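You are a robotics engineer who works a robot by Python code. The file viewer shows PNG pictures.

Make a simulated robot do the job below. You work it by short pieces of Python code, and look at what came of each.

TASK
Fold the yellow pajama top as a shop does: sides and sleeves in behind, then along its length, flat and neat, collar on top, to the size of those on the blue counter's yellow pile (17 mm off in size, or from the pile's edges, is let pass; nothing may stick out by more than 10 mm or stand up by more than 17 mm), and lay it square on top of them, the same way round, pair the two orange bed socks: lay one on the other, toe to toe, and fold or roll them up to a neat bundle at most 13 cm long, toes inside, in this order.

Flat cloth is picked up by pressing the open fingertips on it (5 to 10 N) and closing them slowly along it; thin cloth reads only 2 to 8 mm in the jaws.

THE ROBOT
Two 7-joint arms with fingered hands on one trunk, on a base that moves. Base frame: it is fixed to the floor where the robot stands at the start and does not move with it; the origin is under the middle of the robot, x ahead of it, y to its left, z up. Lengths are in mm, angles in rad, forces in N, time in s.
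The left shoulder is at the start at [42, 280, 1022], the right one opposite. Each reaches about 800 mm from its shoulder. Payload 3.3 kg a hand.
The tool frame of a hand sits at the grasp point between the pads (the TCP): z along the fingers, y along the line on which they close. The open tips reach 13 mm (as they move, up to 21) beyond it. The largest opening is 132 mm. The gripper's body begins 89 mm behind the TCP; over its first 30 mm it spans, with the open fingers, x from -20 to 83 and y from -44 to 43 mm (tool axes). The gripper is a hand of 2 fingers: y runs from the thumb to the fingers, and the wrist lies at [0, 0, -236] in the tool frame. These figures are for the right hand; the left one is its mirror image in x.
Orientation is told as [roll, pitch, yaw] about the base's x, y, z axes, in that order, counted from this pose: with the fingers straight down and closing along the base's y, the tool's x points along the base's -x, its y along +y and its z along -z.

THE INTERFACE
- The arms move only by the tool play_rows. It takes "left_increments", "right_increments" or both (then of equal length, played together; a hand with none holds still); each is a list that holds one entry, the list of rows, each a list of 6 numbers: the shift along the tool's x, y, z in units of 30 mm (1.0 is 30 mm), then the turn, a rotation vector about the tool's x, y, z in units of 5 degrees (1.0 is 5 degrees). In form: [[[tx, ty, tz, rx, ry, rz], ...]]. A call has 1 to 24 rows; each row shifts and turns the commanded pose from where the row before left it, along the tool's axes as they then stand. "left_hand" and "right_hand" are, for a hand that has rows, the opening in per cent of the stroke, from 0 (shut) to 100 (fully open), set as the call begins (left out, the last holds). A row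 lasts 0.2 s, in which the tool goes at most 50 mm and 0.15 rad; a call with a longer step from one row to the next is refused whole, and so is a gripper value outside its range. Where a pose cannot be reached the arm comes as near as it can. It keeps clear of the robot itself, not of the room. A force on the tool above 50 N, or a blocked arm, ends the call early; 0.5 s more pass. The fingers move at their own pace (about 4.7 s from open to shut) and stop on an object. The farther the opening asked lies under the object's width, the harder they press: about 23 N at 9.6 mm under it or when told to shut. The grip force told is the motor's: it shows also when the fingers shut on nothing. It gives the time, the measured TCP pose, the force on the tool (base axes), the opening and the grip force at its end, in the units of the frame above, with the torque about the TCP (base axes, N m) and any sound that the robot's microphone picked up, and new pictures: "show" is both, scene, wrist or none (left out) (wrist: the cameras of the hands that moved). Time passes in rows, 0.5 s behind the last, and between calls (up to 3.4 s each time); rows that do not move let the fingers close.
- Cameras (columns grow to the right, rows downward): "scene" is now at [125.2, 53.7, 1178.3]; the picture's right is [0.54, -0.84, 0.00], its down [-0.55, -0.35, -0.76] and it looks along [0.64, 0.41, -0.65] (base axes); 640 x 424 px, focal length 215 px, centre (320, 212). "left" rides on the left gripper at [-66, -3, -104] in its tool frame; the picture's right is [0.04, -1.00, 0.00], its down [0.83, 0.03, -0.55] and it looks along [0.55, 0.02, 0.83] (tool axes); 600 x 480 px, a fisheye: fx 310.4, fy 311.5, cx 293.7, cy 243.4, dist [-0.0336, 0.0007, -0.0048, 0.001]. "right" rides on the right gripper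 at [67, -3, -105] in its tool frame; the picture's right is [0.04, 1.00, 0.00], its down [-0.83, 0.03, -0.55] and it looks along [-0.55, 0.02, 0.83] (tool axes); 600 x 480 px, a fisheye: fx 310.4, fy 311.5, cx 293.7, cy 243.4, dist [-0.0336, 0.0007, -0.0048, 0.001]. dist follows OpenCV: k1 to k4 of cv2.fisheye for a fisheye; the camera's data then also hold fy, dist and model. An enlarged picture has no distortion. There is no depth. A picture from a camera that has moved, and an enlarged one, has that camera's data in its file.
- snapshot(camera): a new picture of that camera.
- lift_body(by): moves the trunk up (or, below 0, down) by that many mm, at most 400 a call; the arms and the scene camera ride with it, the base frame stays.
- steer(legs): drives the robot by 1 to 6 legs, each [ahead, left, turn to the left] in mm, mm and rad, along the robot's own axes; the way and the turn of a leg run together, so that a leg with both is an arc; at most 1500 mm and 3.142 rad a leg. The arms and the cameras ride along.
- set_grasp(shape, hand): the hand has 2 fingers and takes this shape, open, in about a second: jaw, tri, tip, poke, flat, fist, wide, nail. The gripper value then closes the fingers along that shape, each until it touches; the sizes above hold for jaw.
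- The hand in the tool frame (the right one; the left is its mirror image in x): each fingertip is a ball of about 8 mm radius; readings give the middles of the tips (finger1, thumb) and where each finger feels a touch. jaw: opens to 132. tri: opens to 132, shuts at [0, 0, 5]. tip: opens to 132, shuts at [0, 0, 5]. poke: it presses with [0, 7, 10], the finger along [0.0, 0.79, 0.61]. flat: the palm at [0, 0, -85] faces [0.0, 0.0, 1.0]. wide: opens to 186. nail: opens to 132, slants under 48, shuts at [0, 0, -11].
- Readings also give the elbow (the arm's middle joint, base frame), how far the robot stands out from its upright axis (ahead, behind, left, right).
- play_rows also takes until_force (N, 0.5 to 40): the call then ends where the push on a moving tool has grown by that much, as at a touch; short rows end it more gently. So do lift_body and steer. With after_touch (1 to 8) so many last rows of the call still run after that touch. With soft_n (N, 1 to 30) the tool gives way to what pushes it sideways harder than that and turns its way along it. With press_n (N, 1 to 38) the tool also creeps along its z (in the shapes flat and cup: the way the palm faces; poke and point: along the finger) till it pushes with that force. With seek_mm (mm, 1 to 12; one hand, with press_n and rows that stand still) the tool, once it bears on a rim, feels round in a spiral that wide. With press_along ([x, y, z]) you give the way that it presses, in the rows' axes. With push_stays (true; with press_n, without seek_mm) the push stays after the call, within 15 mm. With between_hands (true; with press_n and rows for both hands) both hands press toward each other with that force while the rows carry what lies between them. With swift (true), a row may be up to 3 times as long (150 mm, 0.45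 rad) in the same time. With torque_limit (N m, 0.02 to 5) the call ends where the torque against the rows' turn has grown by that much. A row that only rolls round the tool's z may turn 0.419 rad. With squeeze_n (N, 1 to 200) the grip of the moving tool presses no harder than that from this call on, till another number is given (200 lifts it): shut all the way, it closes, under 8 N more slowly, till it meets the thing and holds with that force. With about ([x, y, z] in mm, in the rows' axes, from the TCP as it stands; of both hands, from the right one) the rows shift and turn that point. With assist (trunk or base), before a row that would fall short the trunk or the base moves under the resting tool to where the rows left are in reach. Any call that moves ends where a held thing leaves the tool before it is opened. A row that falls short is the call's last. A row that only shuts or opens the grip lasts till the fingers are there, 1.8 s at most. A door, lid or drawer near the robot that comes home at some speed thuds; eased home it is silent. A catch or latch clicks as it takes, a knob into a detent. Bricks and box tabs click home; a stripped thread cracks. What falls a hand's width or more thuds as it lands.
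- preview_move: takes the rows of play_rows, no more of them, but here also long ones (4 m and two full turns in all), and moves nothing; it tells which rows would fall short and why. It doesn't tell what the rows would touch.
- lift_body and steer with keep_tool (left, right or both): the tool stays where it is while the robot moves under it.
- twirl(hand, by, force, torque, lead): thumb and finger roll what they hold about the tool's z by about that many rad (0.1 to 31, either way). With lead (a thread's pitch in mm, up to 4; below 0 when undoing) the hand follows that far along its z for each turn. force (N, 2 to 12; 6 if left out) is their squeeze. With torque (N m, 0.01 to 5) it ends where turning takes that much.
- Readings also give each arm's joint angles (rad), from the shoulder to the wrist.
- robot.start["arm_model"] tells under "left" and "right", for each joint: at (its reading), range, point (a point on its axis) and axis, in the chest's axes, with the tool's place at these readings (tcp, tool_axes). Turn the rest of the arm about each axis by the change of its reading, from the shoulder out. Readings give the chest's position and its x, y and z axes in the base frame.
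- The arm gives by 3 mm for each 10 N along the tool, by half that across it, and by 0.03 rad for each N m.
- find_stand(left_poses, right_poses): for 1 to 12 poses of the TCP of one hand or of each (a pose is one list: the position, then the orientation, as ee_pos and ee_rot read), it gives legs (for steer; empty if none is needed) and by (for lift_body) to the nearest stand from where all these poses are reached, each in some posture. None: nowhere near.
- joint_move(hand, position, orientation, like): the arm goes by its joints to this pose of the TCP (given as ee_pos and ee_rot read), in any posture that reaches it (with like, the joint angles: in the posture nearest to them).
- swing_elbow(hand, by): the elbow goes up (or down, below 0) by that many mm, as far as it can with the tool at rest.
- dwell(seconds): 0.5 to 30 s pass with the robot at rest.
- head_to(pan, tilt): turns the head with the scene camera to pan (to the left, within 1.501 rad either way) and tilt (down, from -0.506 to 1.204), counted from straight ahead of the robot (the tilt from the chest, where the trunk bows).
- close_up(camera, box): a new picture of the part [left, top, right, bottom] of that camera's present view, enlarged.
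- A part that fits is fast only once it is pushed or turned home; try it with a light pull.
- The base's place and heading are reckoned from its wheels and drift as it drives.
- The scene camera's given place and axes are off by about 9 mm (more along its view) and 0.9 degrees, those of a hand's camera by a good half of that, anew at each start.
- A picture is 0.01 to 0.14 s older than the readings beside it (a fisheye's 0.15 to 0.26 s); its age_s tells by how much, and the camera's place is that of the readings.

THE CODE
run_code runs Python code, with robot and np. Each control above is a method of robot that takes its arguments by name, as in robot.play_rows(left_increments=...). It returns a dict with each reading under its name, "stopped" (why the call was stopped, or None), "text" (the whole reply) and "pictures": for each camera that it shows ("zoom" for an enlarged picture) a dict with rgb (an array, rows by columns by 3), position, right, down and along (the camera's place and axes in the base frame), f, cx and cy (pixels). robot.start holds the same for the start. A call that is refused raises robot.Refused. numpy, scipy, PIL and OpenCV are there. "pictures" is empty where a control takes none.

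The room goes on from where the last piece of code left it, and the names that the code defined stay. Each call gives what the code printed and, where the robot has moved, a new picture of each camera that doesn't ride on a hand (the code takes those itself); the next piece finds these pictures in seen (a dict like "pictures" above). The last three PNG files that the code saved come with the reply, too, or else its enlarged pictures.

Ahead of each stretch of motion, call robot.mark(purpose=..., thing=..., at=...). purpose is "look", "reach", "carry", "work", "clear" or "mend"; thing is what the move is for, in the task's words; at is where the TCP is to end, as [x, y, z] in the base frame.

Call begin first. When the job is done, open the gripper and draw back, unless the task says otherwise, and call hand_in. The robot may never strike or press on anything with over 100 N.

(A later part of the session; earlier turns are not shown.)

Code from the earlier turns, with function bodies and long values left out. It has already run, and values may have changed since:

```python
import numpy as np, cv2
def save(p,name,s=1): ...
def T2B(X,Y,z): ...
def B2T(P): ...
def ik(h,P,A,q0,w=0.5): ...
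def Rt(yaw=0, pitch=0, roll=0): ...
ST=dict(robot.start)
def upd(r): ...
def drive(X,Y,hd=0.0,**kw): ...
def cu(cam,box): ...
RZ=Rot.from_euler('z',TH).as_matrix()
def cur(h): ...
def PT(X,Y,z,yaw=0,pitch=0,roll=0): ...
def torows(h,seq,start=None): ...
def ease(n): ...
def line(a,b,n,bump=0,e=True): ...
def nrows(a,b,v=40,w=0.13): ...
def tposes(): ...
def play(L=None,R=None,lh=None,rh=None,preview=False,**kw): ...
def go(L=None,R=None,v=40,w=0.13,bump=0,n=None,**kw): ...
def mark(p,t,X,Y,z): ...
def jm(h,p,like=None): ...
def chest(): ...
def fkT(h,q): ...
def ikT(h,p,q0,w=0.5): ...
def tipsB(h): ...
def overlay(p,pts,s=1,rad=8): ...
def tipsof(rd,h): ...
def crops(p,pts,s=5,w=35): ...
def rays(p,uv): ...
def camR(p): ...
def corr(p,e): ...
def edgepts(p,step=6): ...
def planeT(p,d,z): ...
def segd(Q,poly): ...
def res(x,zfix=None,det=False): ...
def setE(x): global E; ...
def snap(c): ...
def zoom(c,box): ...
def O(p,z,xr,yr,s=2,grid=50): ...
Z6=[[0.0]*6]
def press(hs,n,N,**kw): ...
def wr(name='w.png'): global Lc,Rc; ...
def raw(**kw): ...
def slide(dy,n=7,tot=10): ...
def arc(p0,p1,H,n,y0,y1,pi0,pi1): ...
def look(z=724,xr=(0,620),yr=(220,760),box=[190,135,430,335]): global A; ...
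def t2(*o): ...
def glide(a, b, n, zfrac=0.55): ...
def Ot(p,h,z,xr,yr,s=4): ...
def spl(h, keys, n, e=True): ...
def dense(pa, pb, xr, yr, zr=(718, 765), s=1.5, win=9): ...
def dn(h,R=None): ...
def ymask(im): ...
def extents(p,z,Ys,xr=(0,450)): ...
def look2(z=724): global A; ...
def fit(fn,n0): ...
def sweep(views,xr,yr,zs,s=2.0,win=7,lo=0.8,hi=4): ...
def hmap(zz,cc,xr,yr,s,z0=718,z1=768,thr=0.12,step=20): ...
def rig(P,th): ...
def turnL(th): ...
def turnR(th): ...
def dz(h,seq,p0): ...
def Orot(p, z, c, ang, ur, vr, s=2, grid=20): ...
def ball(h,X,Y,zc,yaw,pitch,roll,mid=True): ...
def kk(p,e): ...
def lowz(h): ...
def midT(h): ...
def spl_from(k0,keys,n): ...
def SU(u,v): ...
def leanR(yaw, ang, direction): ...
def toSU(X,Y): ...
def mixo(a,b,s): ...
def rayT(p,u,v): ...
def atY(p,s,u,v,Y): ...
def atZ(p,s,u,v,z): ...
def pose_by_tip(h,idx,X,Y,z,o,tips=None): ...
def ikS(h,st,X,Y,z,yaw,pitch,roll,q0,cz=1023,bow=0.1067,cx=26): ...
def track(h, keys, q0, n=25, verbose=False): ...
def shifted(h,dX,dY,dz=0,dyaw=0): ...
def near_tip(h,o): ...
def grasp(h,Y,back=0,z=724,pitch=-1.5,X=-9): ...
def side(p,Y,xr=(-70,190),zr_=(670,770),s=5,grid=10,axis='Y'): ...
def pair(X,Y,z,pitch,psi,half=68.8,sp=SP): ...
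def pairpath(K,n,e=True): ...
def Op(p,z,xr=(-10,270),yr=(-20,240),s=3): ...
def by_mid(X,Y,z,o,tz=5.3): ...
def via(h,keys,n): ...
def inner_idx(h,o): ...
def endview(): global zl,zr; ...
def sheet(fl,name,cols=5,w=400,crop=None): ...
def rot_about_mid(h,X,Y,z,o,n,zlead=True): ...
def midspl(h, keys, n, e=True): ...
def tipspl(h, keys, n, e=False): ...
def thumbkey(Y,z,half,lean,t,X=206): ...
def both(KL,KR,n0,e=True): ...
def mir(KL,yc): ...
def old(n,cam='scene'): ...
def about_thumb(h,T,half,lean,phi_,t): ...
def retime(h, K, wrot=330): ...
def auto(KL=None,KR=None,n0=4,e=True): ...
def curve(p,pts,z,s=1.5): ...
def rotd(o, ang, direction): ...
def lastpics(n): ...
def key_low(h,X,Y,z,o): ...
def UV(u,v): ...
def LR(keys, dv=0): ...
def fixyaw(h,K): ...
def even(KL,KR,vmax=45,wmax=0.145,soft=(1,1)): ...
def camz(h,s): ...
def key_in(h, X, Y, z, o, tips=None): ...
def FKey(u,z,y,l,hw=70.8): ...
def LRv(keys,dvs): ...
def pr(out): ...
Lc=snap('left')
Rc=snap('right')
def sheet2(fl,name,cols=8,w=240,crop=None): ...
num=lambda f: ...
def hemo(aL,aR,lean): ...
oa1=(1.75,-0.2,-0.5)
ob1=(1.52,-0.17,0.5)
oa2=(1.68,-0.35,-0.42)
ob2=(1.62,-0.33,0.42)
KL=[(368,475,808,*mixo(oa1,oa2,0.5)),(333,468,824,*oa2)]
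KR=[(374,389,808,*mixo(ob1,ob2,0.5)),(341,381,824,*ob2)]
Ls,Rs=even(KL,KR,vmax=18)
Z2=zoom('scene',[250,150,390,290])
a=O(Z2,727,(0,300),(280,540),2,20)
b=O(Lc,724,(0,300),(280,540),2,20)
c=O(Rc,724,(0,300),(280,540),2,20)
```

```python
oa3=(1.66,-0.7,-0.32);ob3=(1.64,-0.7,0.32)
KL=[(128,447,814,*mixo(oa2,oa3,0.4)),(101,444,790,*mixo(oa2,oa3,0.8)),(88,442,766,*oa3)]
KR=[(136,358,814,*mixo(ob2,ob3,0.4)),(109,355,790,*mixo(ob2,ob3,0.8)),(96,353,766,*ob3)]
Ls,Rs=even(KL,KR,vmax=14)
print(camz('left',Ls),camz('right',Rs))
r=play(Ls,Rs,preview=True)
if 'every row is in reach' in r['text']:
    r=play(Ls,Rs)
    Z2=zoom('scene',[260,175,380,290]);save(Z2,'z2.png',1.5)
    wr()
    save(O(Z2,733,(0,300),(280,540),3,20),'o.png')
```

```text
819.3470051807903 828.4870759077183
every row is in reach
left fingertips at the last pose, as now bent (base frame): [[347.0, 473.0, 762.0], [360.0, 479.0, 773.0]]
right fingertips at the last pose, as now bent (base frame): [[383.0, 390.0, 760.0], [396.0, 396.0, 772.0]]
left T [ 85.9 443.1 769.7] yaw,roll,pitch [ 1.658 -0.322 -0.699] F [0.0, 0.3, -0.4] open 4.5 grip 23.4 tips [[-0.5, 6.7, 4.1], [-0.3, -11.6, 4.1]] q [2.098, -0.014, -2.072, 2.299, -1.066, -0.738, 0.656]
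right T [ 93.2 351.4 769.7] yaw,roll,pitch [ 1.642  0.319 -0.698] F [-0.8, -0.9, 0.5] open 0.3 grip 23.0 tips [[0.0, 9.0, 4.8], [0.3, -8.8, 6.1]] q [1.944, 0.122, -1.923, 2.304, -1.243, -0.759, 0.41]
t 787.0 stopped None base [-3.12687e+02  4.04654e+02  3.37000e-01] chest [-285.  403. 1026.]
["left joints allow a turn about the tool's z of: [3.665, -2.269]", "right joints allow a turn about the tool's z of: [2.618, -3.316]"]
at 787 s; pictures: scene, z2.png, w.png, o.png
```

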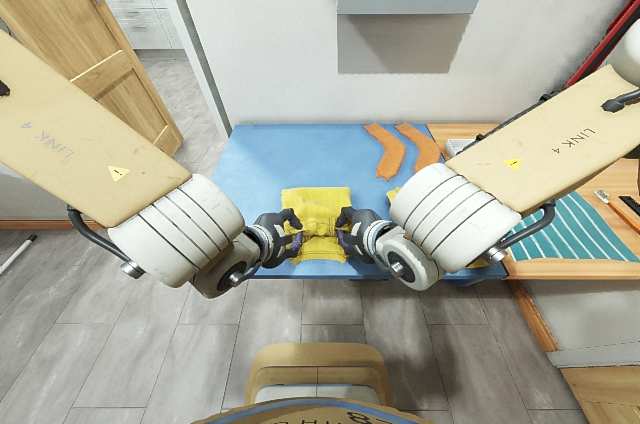

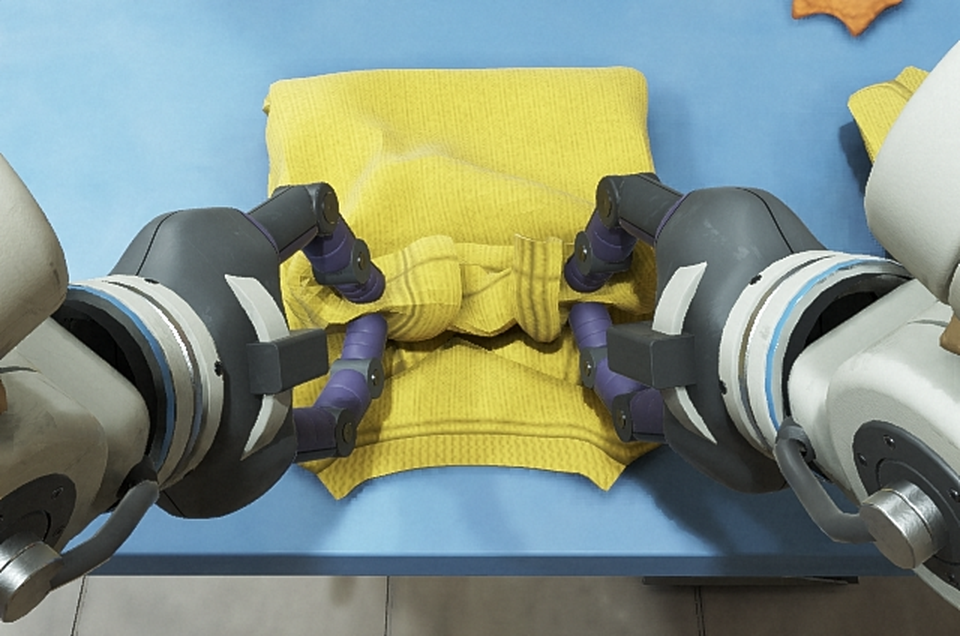

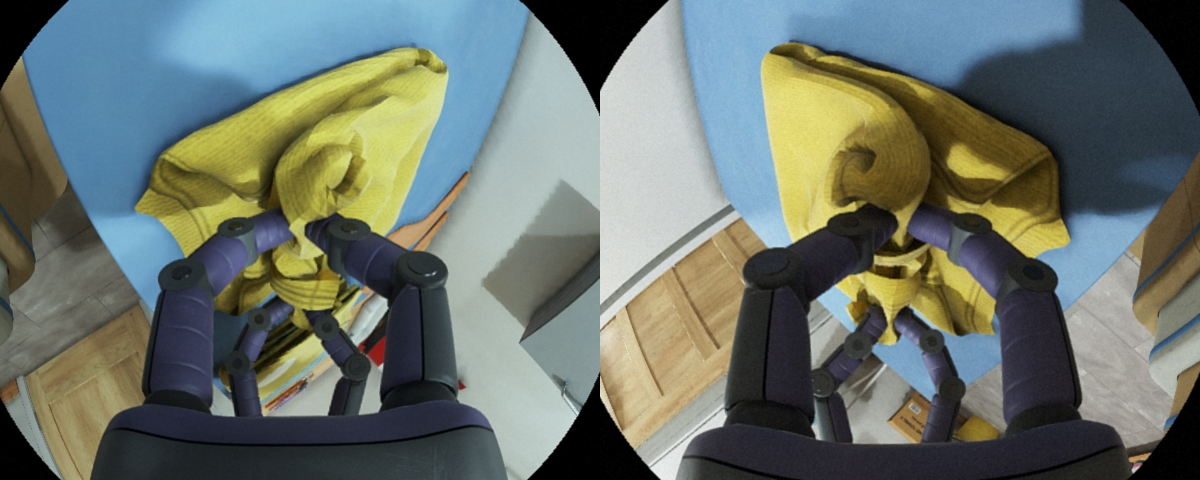

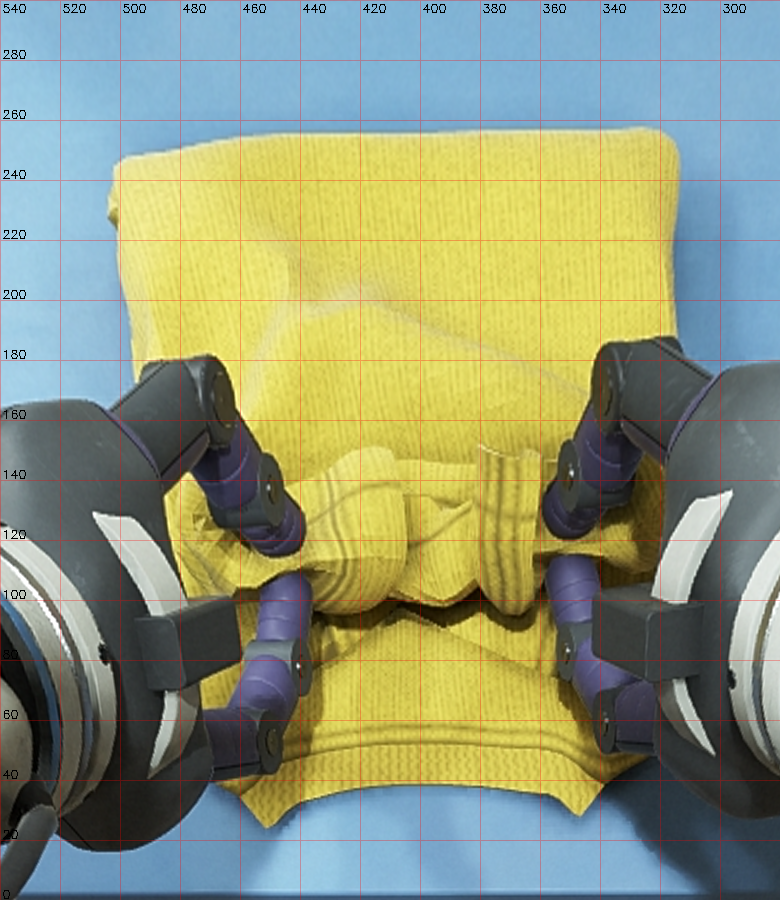

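```python
oa4=(1.66,-0.95,-0.32);ob4=(1.64,-0.95,0.32)
KL=[(81,441.5,763,*mixo(oa3,oa4,0.5)),(75,441,760,*oa4)]
KR=[(89,352.5,763,*mixo(ob3,ob4,0.5)),(83,352,760,*ob4)]
Ls,Rs=even(KL,KR,vmax=6,wmax=0.08)
print(camz('left',Ls),camz('right',Rs))
r=play(Ls,Rs,preview=True)
if 'every row is in reach' in r['text']:
    r=play(Ls,Rs)
    ZR0=zoom('right',[120,20,480,380]);ZL0=zoom('left',[120,20,480,380])
    r=raw(left_increments=[Z6*2],right_increments=[Z6*2],left_hand=13,right_hand=13)
    Z2=zoom('scene',[260,175,380,290]);save(Z2,'z2.png',1.5)
    ZR=zoom('right',[120,20,480,380]);ZL=zoom('left',[120,20,480,380]);save(np.vstack([np.hstack([ZL0['rgb'],ZR0['rgb']]),np.hstack([ZL['rgb'],ZR['rgb']])]),'w.png',1.1)
    for h in('left','right'):print([B2T(t).round(1) for t in tipsB(h)])
```

```text
797.9783485175758 809.5361788262242
left hand would fall short: row 3, 4 (row 3: the arm would meet the robot's body; short by 3.0 mm and 0.052 rad; another posture of the arm reaches the last pose; with assist the robot looks for a place from which the rows are in reach)
right hand would fall short: row 4 (row 4: joint 5 at its end (1 is at the shoulder); short by 3.0 mm and 0.052 rad; another posture of the arm reaches the last pose; with assist the robot looks for a place from which the rows are in reach)
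left fingertips at the last pose, as now bent (base frame): [[335.0, 468.0, 755.0], [344.0, 473.0, 769.0]]
right fingertips at the last pose, as now bent (base frame): [[373.0, 385.0, 753.0], [382.0, 390.0, 767.0]]
at 787 s; pictures: scene
```

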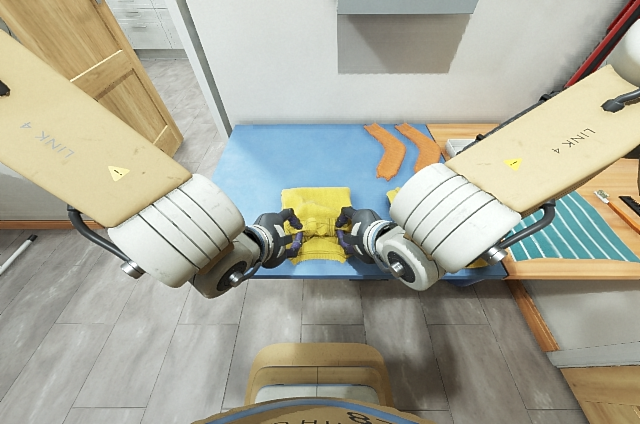

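```python
for pit,ro,dy in[(-0.95,0.45,0),(-0.95,0.55,0),(-0.9,0.45,0),(-0.95,0.45,0.15),(-0.95,0.45,-0.15)]:
    oa4=(1.66+dy,pit,-ro);ob4=(1.64-dy,pit,ro)
    KL=[(81,441.5,763,*mixo(oa3,oa4,0.5)),(75,441,760,*oa4)]
    KR=[(89,352.5,763,*mixo(ob3,ob4,0.5)),(83,352,760,*ob4)]
    Ls,Rs=even(KL,KR,vmax=6,wmax=0.08)
    print(pit,ro,dy,round(camz('left',Ls)),round(camz('right',Rs)))
    r=play(Ls,Rs,preview=True)
```

```text
-0.95 0.45 0 789 800
left hand would fall short: row 4 (row 4: the arm would meet the robot's body; short by 4.0 mm and 0.07 rad; another posture of the arm reaches the last pose; with assist the robot looks for a place from which the rows are in reach)
left fingertips at the last pose, as now bent (base frame): [[335.0, 468.0, 755.0], [345.0, 473.0, 769.0]]
right fingertips at the last pose, as now bent (base frame): [[372.0, 385.0, 753.0], [381.0, 390.0, 767.0]]
-0.95 0.55 0 781 792
right hand would fall short: row 5 (row 5: the arm can't take that pose from this posture; short by 3.0 mm and 0.052 rad; another posture of the arm reaches the last pose; with assist the robot looks for a place from which the rows are in reach)
left fingertips at the last pose, as now bent (base frame): [[335.0, 468.0, 755.0], [345.0, 473.0, 769.0]]
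right fingertips at the last pose, as now bent (base frame): [[373.0, 385.0, 752.0], [382.0, 389.0, 767.0]]
-0.9 0.45 0 791 802
every row is in reach
left fingertips at the last pose, as now bent (base frame): [[334.0, 468.0, 755.0], [345.0, 473.0, 769.0]]
right fingertips at the last pose, as now bent (base frame): [[372.0, 385.0, 753.0], [382.0, 390.0, 767.0]]
-0.95 0.45 0.15 778 789
left hand would fall short: row 4 (row 4: the arm would meet the robot's body; short by 4.0 mm and 0.07 rad; another posture of the arm reaches the last pose; with assist the robot looks for a place from which the rows are in reach)
left fingertips at the last pose, as now bent (base frame): [[335.0, 467.0, 755.0], [344.0, 475.0, 768.0]]
right fingertips at the last pose, as now bent (base frame): [[372.0, 386.0, 753.0], [382.0, 388.0, 767.0]]
-0.95 0.45 -0.15 799 811
left hand would fall short: row 5 (row 5: the arm would meet the robot's body; short by 3.0 mm and 0.07 rad; another posture of the arm reaches the last pose; with assist the robot looks for a place from which the rows are in reach)
left fingertips at the last pose, as now bent (base frame): [[335.0, 469.0, 755.0], [344.0, 471.0, 770.0]]
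right fingertips at the last pose, as now bent (base frame): [[373.0, 384.0, 752.0], [381.0, 391.0, 768.0]]
at 787 s; pictures: scene
```

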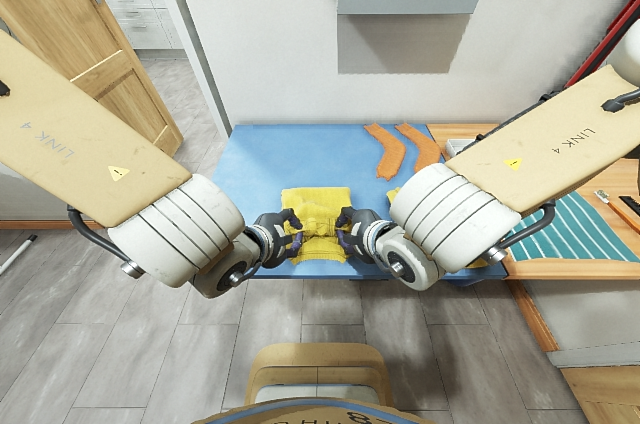

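```python
oa4=(1.66,-0.88,-0.44);ob4=(1.64,-0.88,0.44)
KL=[(82,441.5,763,*mixo(oa3,oa4,0.5)),(77,441,759,*oa4)]
KR=[(90,352.5,763,*mixo(ob3,ob4,0.5)),(85,352,759,*ob4)]
Ls,Rs=even(KL,KR,vmax=6,wmax=0.08)
r=play(Ls,Rs)
ZR0=zoom('right',[120,20,480,380]);ZL0=zoom('left',[120,20,480,380])
r=raw(left_increments=[Z6*2],right_increments=[Z6*2],left_hand=13,right_hand=13)
Z2=zoom('scene',[260,175,380,290]);save(Z2,'z2.png',1.5)
ZR=zoom('right',[120,20,480,380]);ZL=zoom('left',[120,20,480,380]);save(np.vstack([np.hstack([ZL0['rgb'],ZR0['rgb']]),np.hstack([ZL['rgb'],ZR['rgb']])]),'w.png',1.1)
for h in('left','right'):print([B2T(t).round(1) for t in tipsB(h)])
```

```text
left T [ 74.7 443.7 762.5] yaw,roll,pitch [ 1.659 -0.434 -0.883] F [-0.3, 0.2, -0.3] open 4.5 grip 22.9 tips [[-0.5, 6.7, 4.1], [-0.3, -11.6, 4.1]] q [2.039, -0.284, -2.285, 2.395, -1.353, -1.138, 1.18]
right T [ 83.2 349.4 762.1] yaw,roll,pitch [ 1.639  0.438 -0.883] F [-0.7, -0.9, 0.5] open 0.3 grip 23.0 tips [[0.0, 9.0, 4.8], [0.3, -8.8, 6.1]] q [1.939, -0.045, -2.19, 2.403, -1.302, -1.178, 0.707]
t 788.7 stopped None base [-3.12687e+02  4.04654e+02  3.37000e-01] chest [-285.  403. 1026.]
["left joints allow a turn about the tool's z of: [0.0, -1.92]", "right joints allow a turn about the tool's z of: [2.443, -3.665]"]
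left T [ 74.6 443.4 762.3] yaw,roll,pitch [ 1.658 -0.435 -0.884] F [-0.5, 0.0, -0.5] open 16.2 grip 0.0 tips [[0.5, 16.6, 5.5], [0.1, -17.2, 5.3]] q [2.04, -0.29, -2.286, 2.395, -1.358, -1.138, 1.187]
right T [ 83.5 349.3 762.1] yaw,roll,pitch [ 1.639  0.438 -0.883] F [-1.0, -0.9, 0.9] open 17.7 grip 0.0 tips [[0.3, 15.9, 5.6], [0.4, -17.1, 4.5]] q [1.939, -0.045, -2.19, 2.403, -1.304, -1.178, 0.709]
t 790.1 stopped None base [-3.12687e+02  4.04654e+02  3.37000e-01] chest [-286.  403. 1026.]
[]
[array([ 67.4, 439.3, 746.9]), array([ 89.6, 442.4, 772.1])]
[array([ 77.8, 350.5, 746.3]), array([ 97.3, 351.9, 772.9])]
at 790 s; pictures: scene, z2.png, w.png
```

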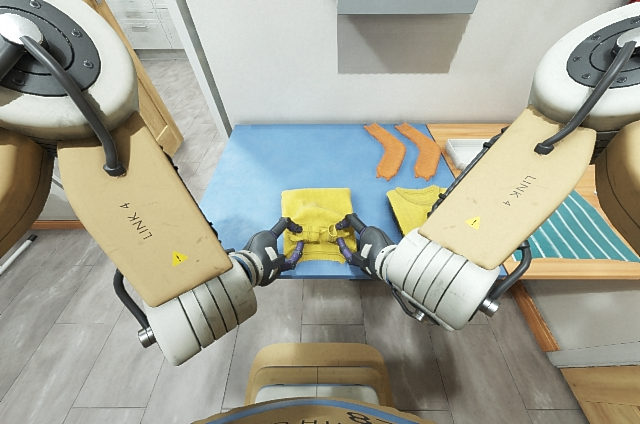

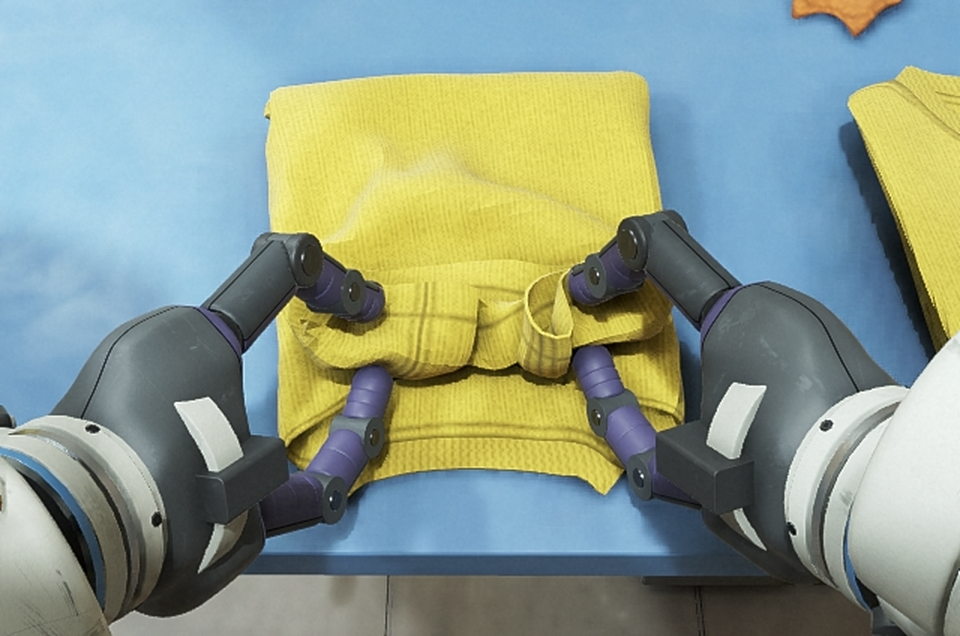

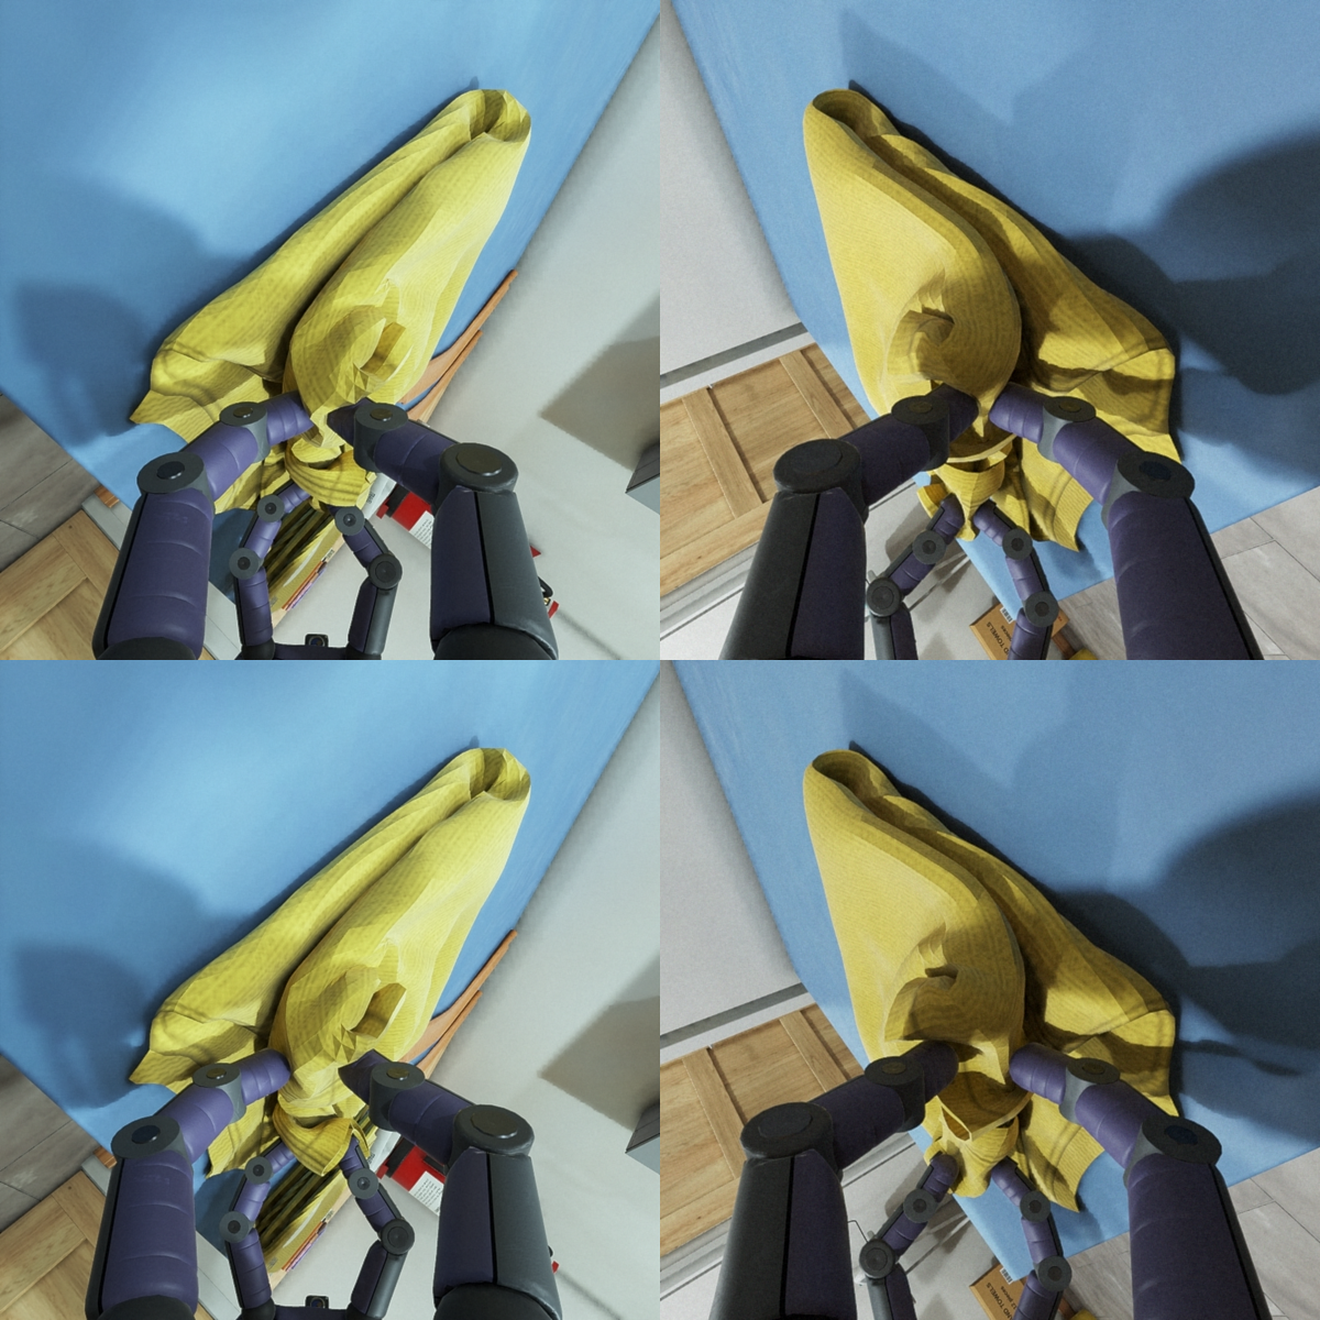

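```python
oa5=(1.66,-0.3,-0.38);ob5=(1.64,-0.3,0.38)
Ls=[];Rs=[]
for s in np.array([0.08,0.22,0.38,0.54,0.7,0.84,0.95,1.0]):
    Ls.append(by_mid(78.5-6*s,441,759.5+13*s,mixo(oa4,oa5,s)));Rs.append(by_mid(87-6*s,351.5,759.5+13*s,mixo(ob4,ob5,s)))
r=play(Ls,Rs,preview=True)
if 'every row is in reach' in r['text']:
    r=play(Ls,Rs,lh=42,rh=42)
    Z2=zoom('scene',[260,175,380,290]);save(Z2,'z2.png',1.5)
    ZR=zoom('right',[120,20,480,380]);ZL=zoom('left',[120,20,480,380]);save(np.hstack([ZL['rgb'],ZR['rgb']]),'w.png',1.3)
    for h in('left','right'):print([B2T(t).round(1) for t in tipsB(h)])
```

```text
every row is in reach
left fingertips at the last pose, as now bent (base frame): [[321.0, 461.0, 767.0], [351.0, 475.0, 777.0]]
right fingertips at the last pose, as now bent (base frame): [[358.0, 380.0, 767.0], [388.0, 392.0, 778.0]]
left T [ 69.5 443.1 777.1] yaw,roll,pitch [ 1.659 -0.38  -0.295] F [-0.3, 0.0, 0.0] open 54.6 grip 0.0 tips [[-0.4, 35.7, 5.8], [0.4, -35.8, 5.1]] q [2.053, 0.291, -1.915, 2.14, -0.881, -0.187, 0.278]
right T [ 77.4 349.7 777.2] yaw,roll,pitch [ 1.64   0.383 -0.301] F [-0.7, -0.9, 0.5] open 55.2 grip 0.0 tips [[0.0, 36.6, 5.3], [0.5, -36.0, 5.7]] q [2.004, 0.365, -1.864, 2.147, -0.935, -0.197, 0.063]
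t 792.2 stopped None base [-3.12687e+02  4.04654e+02  3.37000e-01] chest [-285.  403. 1027.]
["left joints allow a turn about the tool's z of: [3.316, -2.793]", "right joints allow a turn about the tool's z of: [2.967, -3.142]"]
[array([ 36.7, 438.4, 762.6]), array([105.4, 443.8, 782. ])]
[array([ 44.2, 349.3, 760.8]), array([113.1, 353.7, 783.5])]
at 792 s; pictures: scene, z2.png, w.png
```

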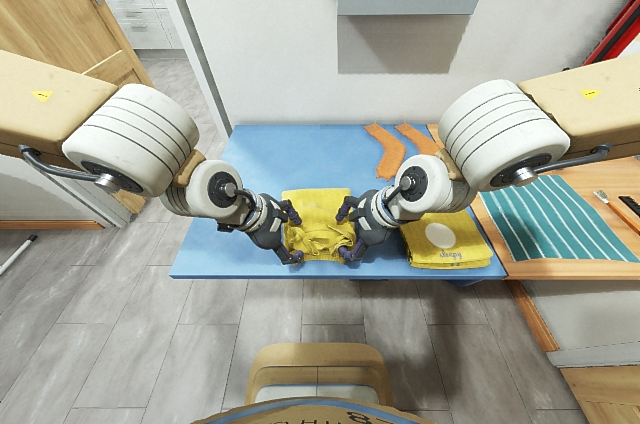

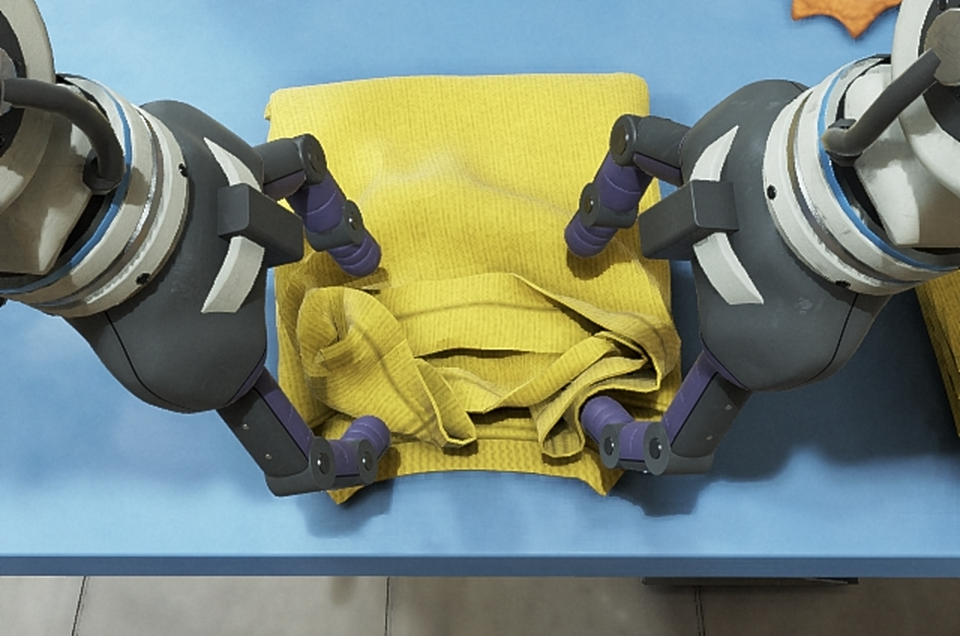

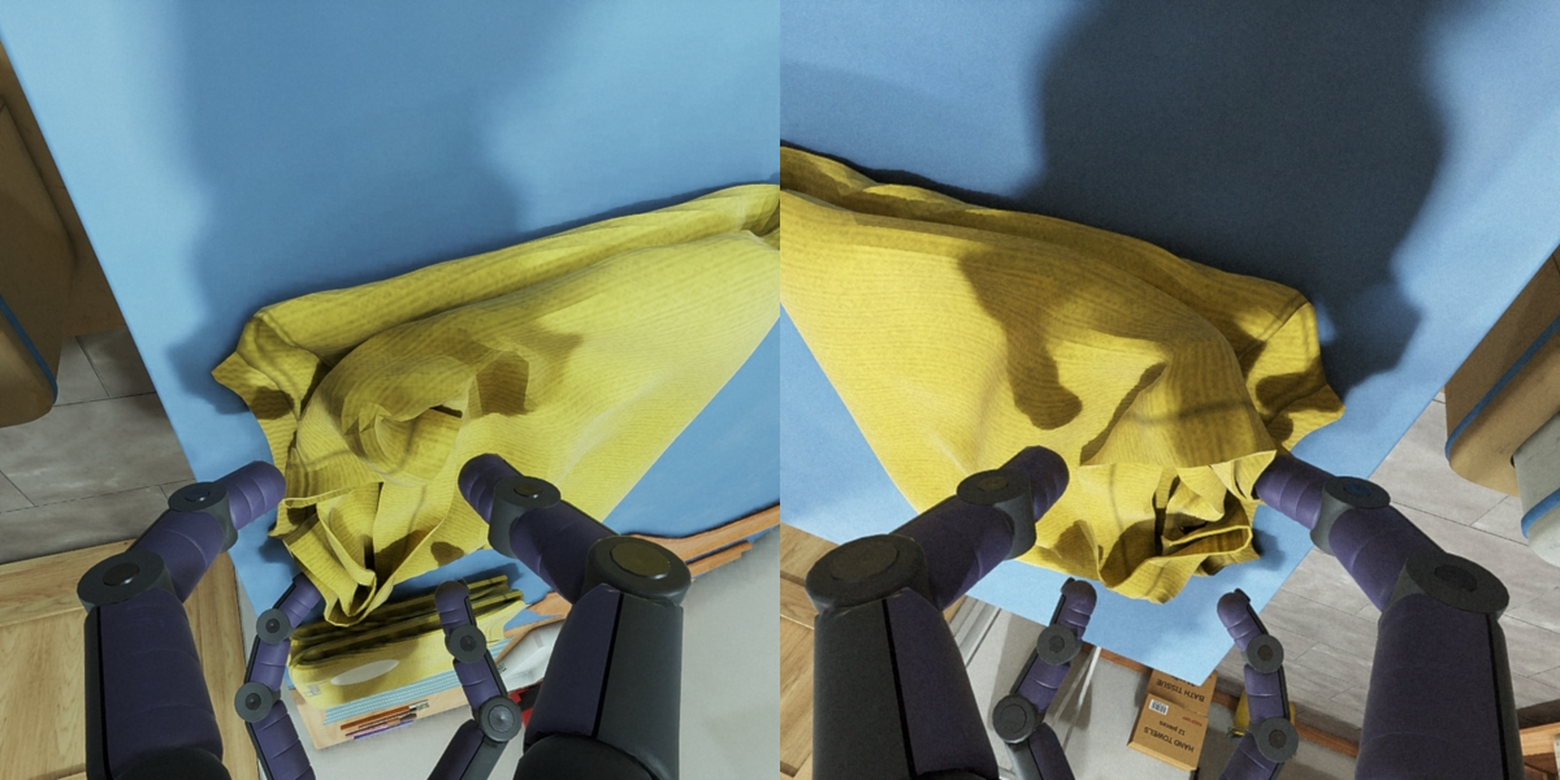

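```python
print('L ear far',t2((Z2,1.5,345,288),(ZL,1.3,470,372)))
print('R ear tip',t2((Z2,1.5,600,333),(ZR,1.3,1080-780,465)))
print('band',t2((Z2,1.5,515,273),(ZR,1.3,1105-780,540)))
print('R flap end',t2((Z2,1.5,542,455),(ZR,1.3,1250-780,528)))
print('L flap end',t2((Z2,1.5,476,440),(ZL,1.3,285,505)))
a=O(Z2,750,(0,200),(290,520),3,20);b=O(ZL,750,(0,200),(290,520),3,20);c=O(ZR,750,(0,200),(290,520),3,20)
save(np.hstack([a,b,c]),'o.png',0.95)
```

```text
L ear far (array([116.4, 454.1, 742.4]), array([0., 0.]))
R ear tip (array([ 91.5, 349.5, 773.1]), array([13.9, 13.9]))
band (array([ 94.6, 382.1, 783.9]), array([1.1, 1.1]))
R flap end (array([ 40.6, 375.7, 757. ]), array([8.8, 8.8]))
L flap end (array([ 45. , 397.4, 742.6]), array([0.1, 0.1]))
at 792 s; pictures: o.png
```

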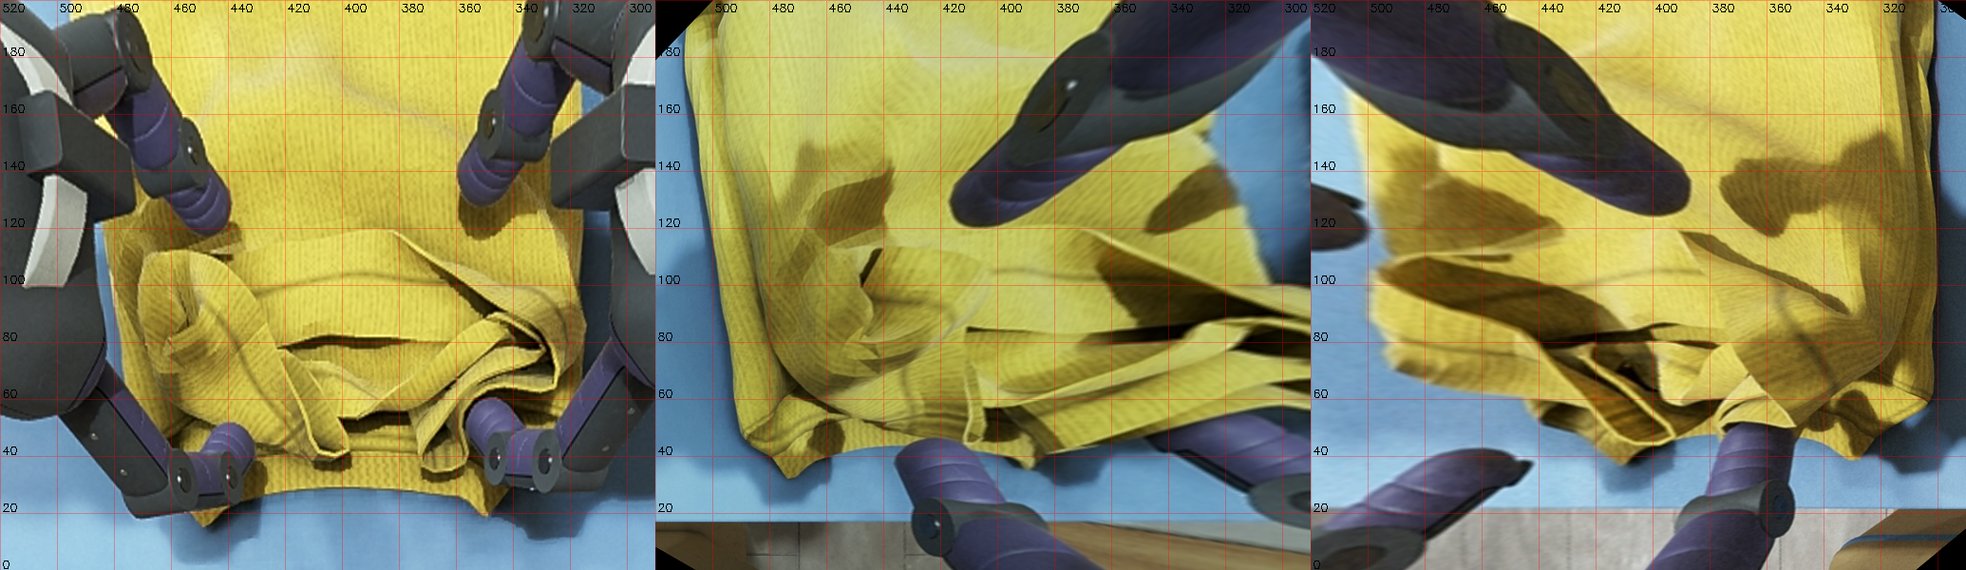

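```python
oa6=(1.66,0.12,-0.35);ob6=(1.64,0.12,0.35)
def kfar(h,X,Y,z,o):
    R=RZ@Rt(*o);t=np.array(ST[h+'_fingertips'][1]);return (*B2T(T2B(X,Y,z)-R@t+R@np.array([0,0,5.3])),*o)
KL=[kfar('left',124,448,776,mixo(oa5,oa6,0.55)),kfar('left',135,450,760,oa6),kfar('left',128,449.5,750.5,oa6),kfar('left',105,448,749.5,oa6),kfar('left',75,446,748,oa6)]
KR=[kfar('right',128,355,778,mixo(ob5,ob6,0.55)),kfar('right',137,355,761,ob6),kfar('right',130,354.5,751,ob6),kfar('right',108,353,750,ob6),kfar('right',80,351,748.5,ob6)]
Ls,Rs=even(KL,KR,vmax=11,wmax=0.12)
print(len(Ls));r=play(Ls,Rs,preview=True)
if 'every row is in reach' in r['text']:
    r=play(Ls,Rs)
    Z2=zoom('scene',[260,175,380,290]);save(Z2,'z2.png',1.5)
    ZR=zoom('right',[80,20,440,380]);ZL=zoom('left',[160,20,520,380]);save(np.hstack([ZL['rgb'],ZR['rgb']]),'w.png',1.3)
    for h in('left','right'):print([B2T(t).round(1) for t in tipsB(h)])
```

```text
11
every row is in reach
left fingertips at the last pose, as now bent (base frame): [[273.0, 445.0, 757.0], [338.0, 475.0, 748.0]]
right fingertips at the last pose, as now bent (base frame): [[308.0, 358.0, 756.0], [374.0, 386.0, 749.0]]
left T [ 39.8 445.2 757.9] yaw,roll,pitch [ 1.664 -0.353  0.118] F [0.3, 0.1, 0.7] open 54.6 grip 0.1 tips [[-0.4, 35.7, 5.8], [0.4, -35.8, 5.1]] q [1.972, 0.283, -1.906, 1.866, -0.881, 0.298, 0.199]
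right T [ 44.1 347.2 757.5] yaw,roll,pitch [1.643 0.35  0.12 ] F [-0.7, -0.5, 0.0] open 55.2 grip 0.0 tips [[0.0, 36.6, 5.3], [0.5, -36.0, 5.7]] q [1.929, 0.342, -1.848, 1.873, -0.958, 0.288, -0.016]
t 794.9 stopped None base [-3.12687e+02  4.04654e+02  3.37000e-01] chest [-285.  403. 1026.]
["left joints allow a turn about the tool's z of: [3.316, -2.967]", "right joints allow a turn about the tool's z of: [3.142, -3.142]"]
[array([  4. , 440.4, 757.7]), array([ 74.6, 446.2, 747.9])]
[array([  7.1, 346.5, 756. ]), array([ 79.2, 351.1, 748.6])]
at 795 s; pictures: scene, z2.png, w.png
```

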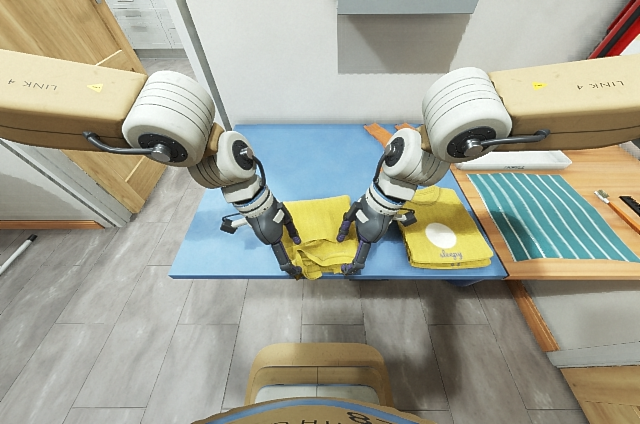

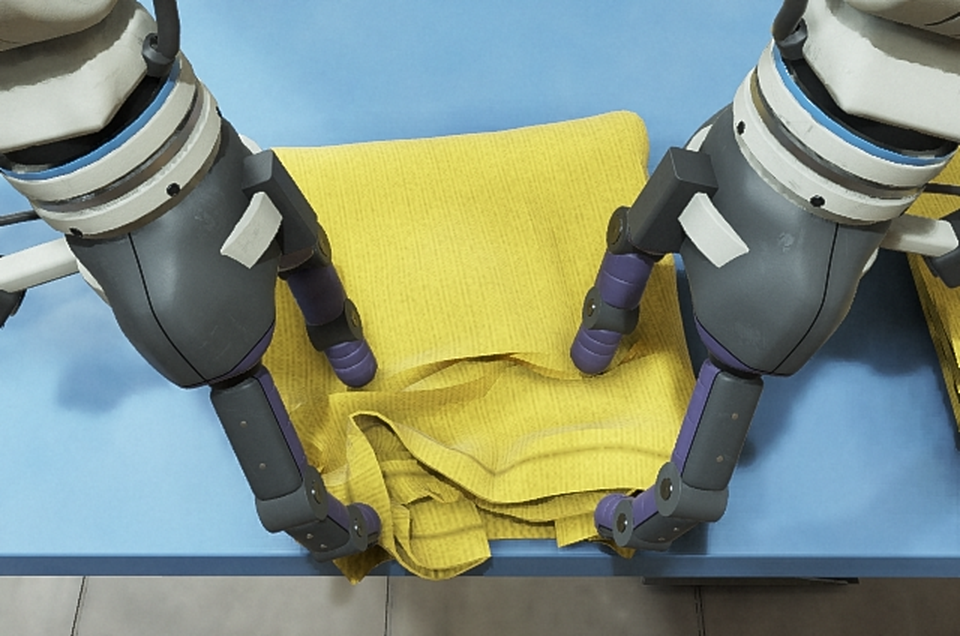

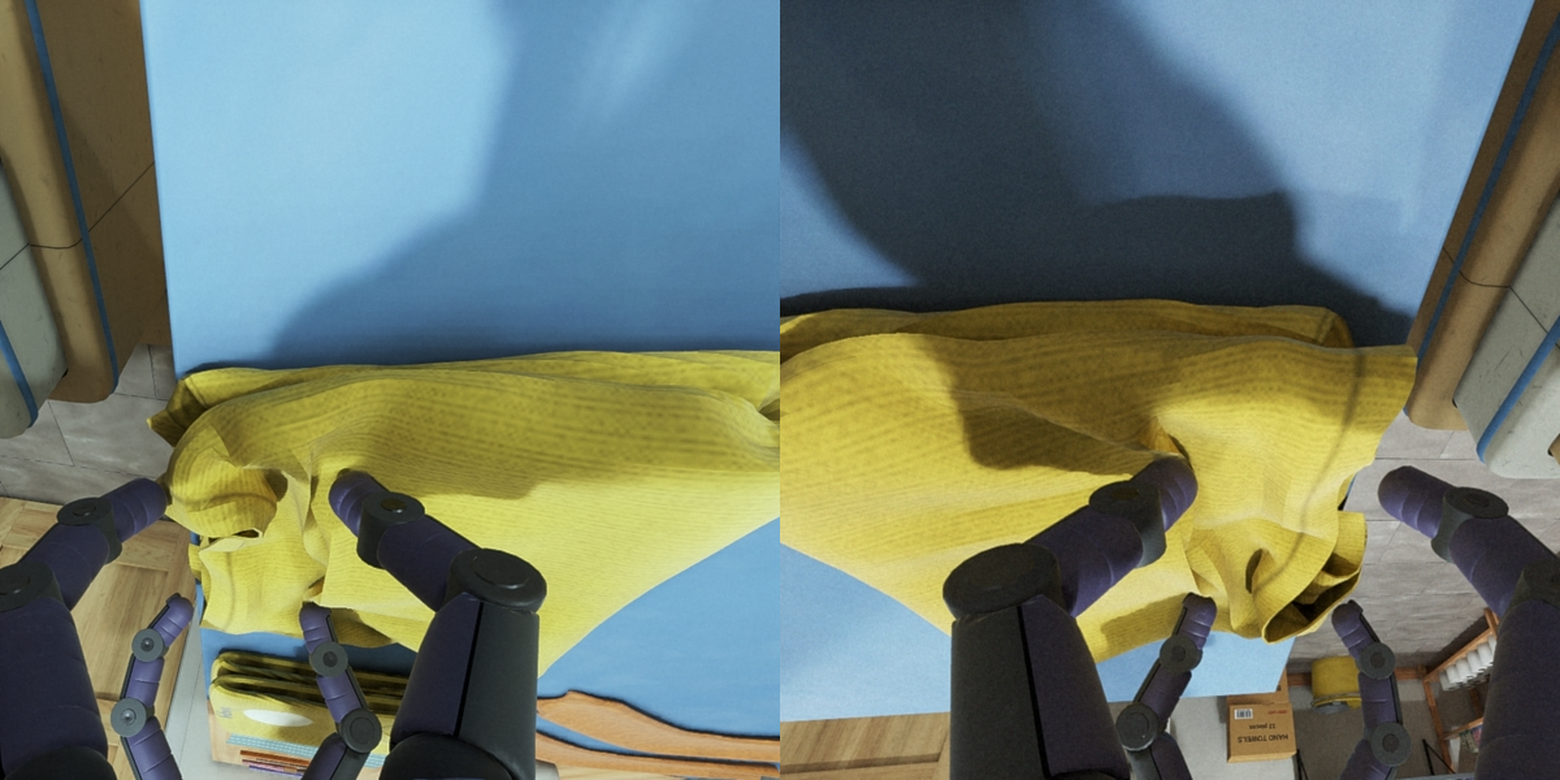

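```python
Lc=snap('left');Rc=snap('right')
a=O(Z2,738,(-30,260),(280,540),2.4,20);b=O(Lc,730,(-30,260),(280,540),2.4,20);c=O(Rc,730,(-30,260),(280,540),2.4,20)
save(np.hstack([a,b,c]),'o.png',1.0)
Z3=zoom('scene',[285,235,335,290]);ZL2=zoom('left',[220,180,340,300]);save(np.hstack([cv2.resize(Z3['rgb'],(905,600)),ZL2['rgb']]),'w.png',1.1)
```

```text
at 799 s; pictures: o.png, w.png
```

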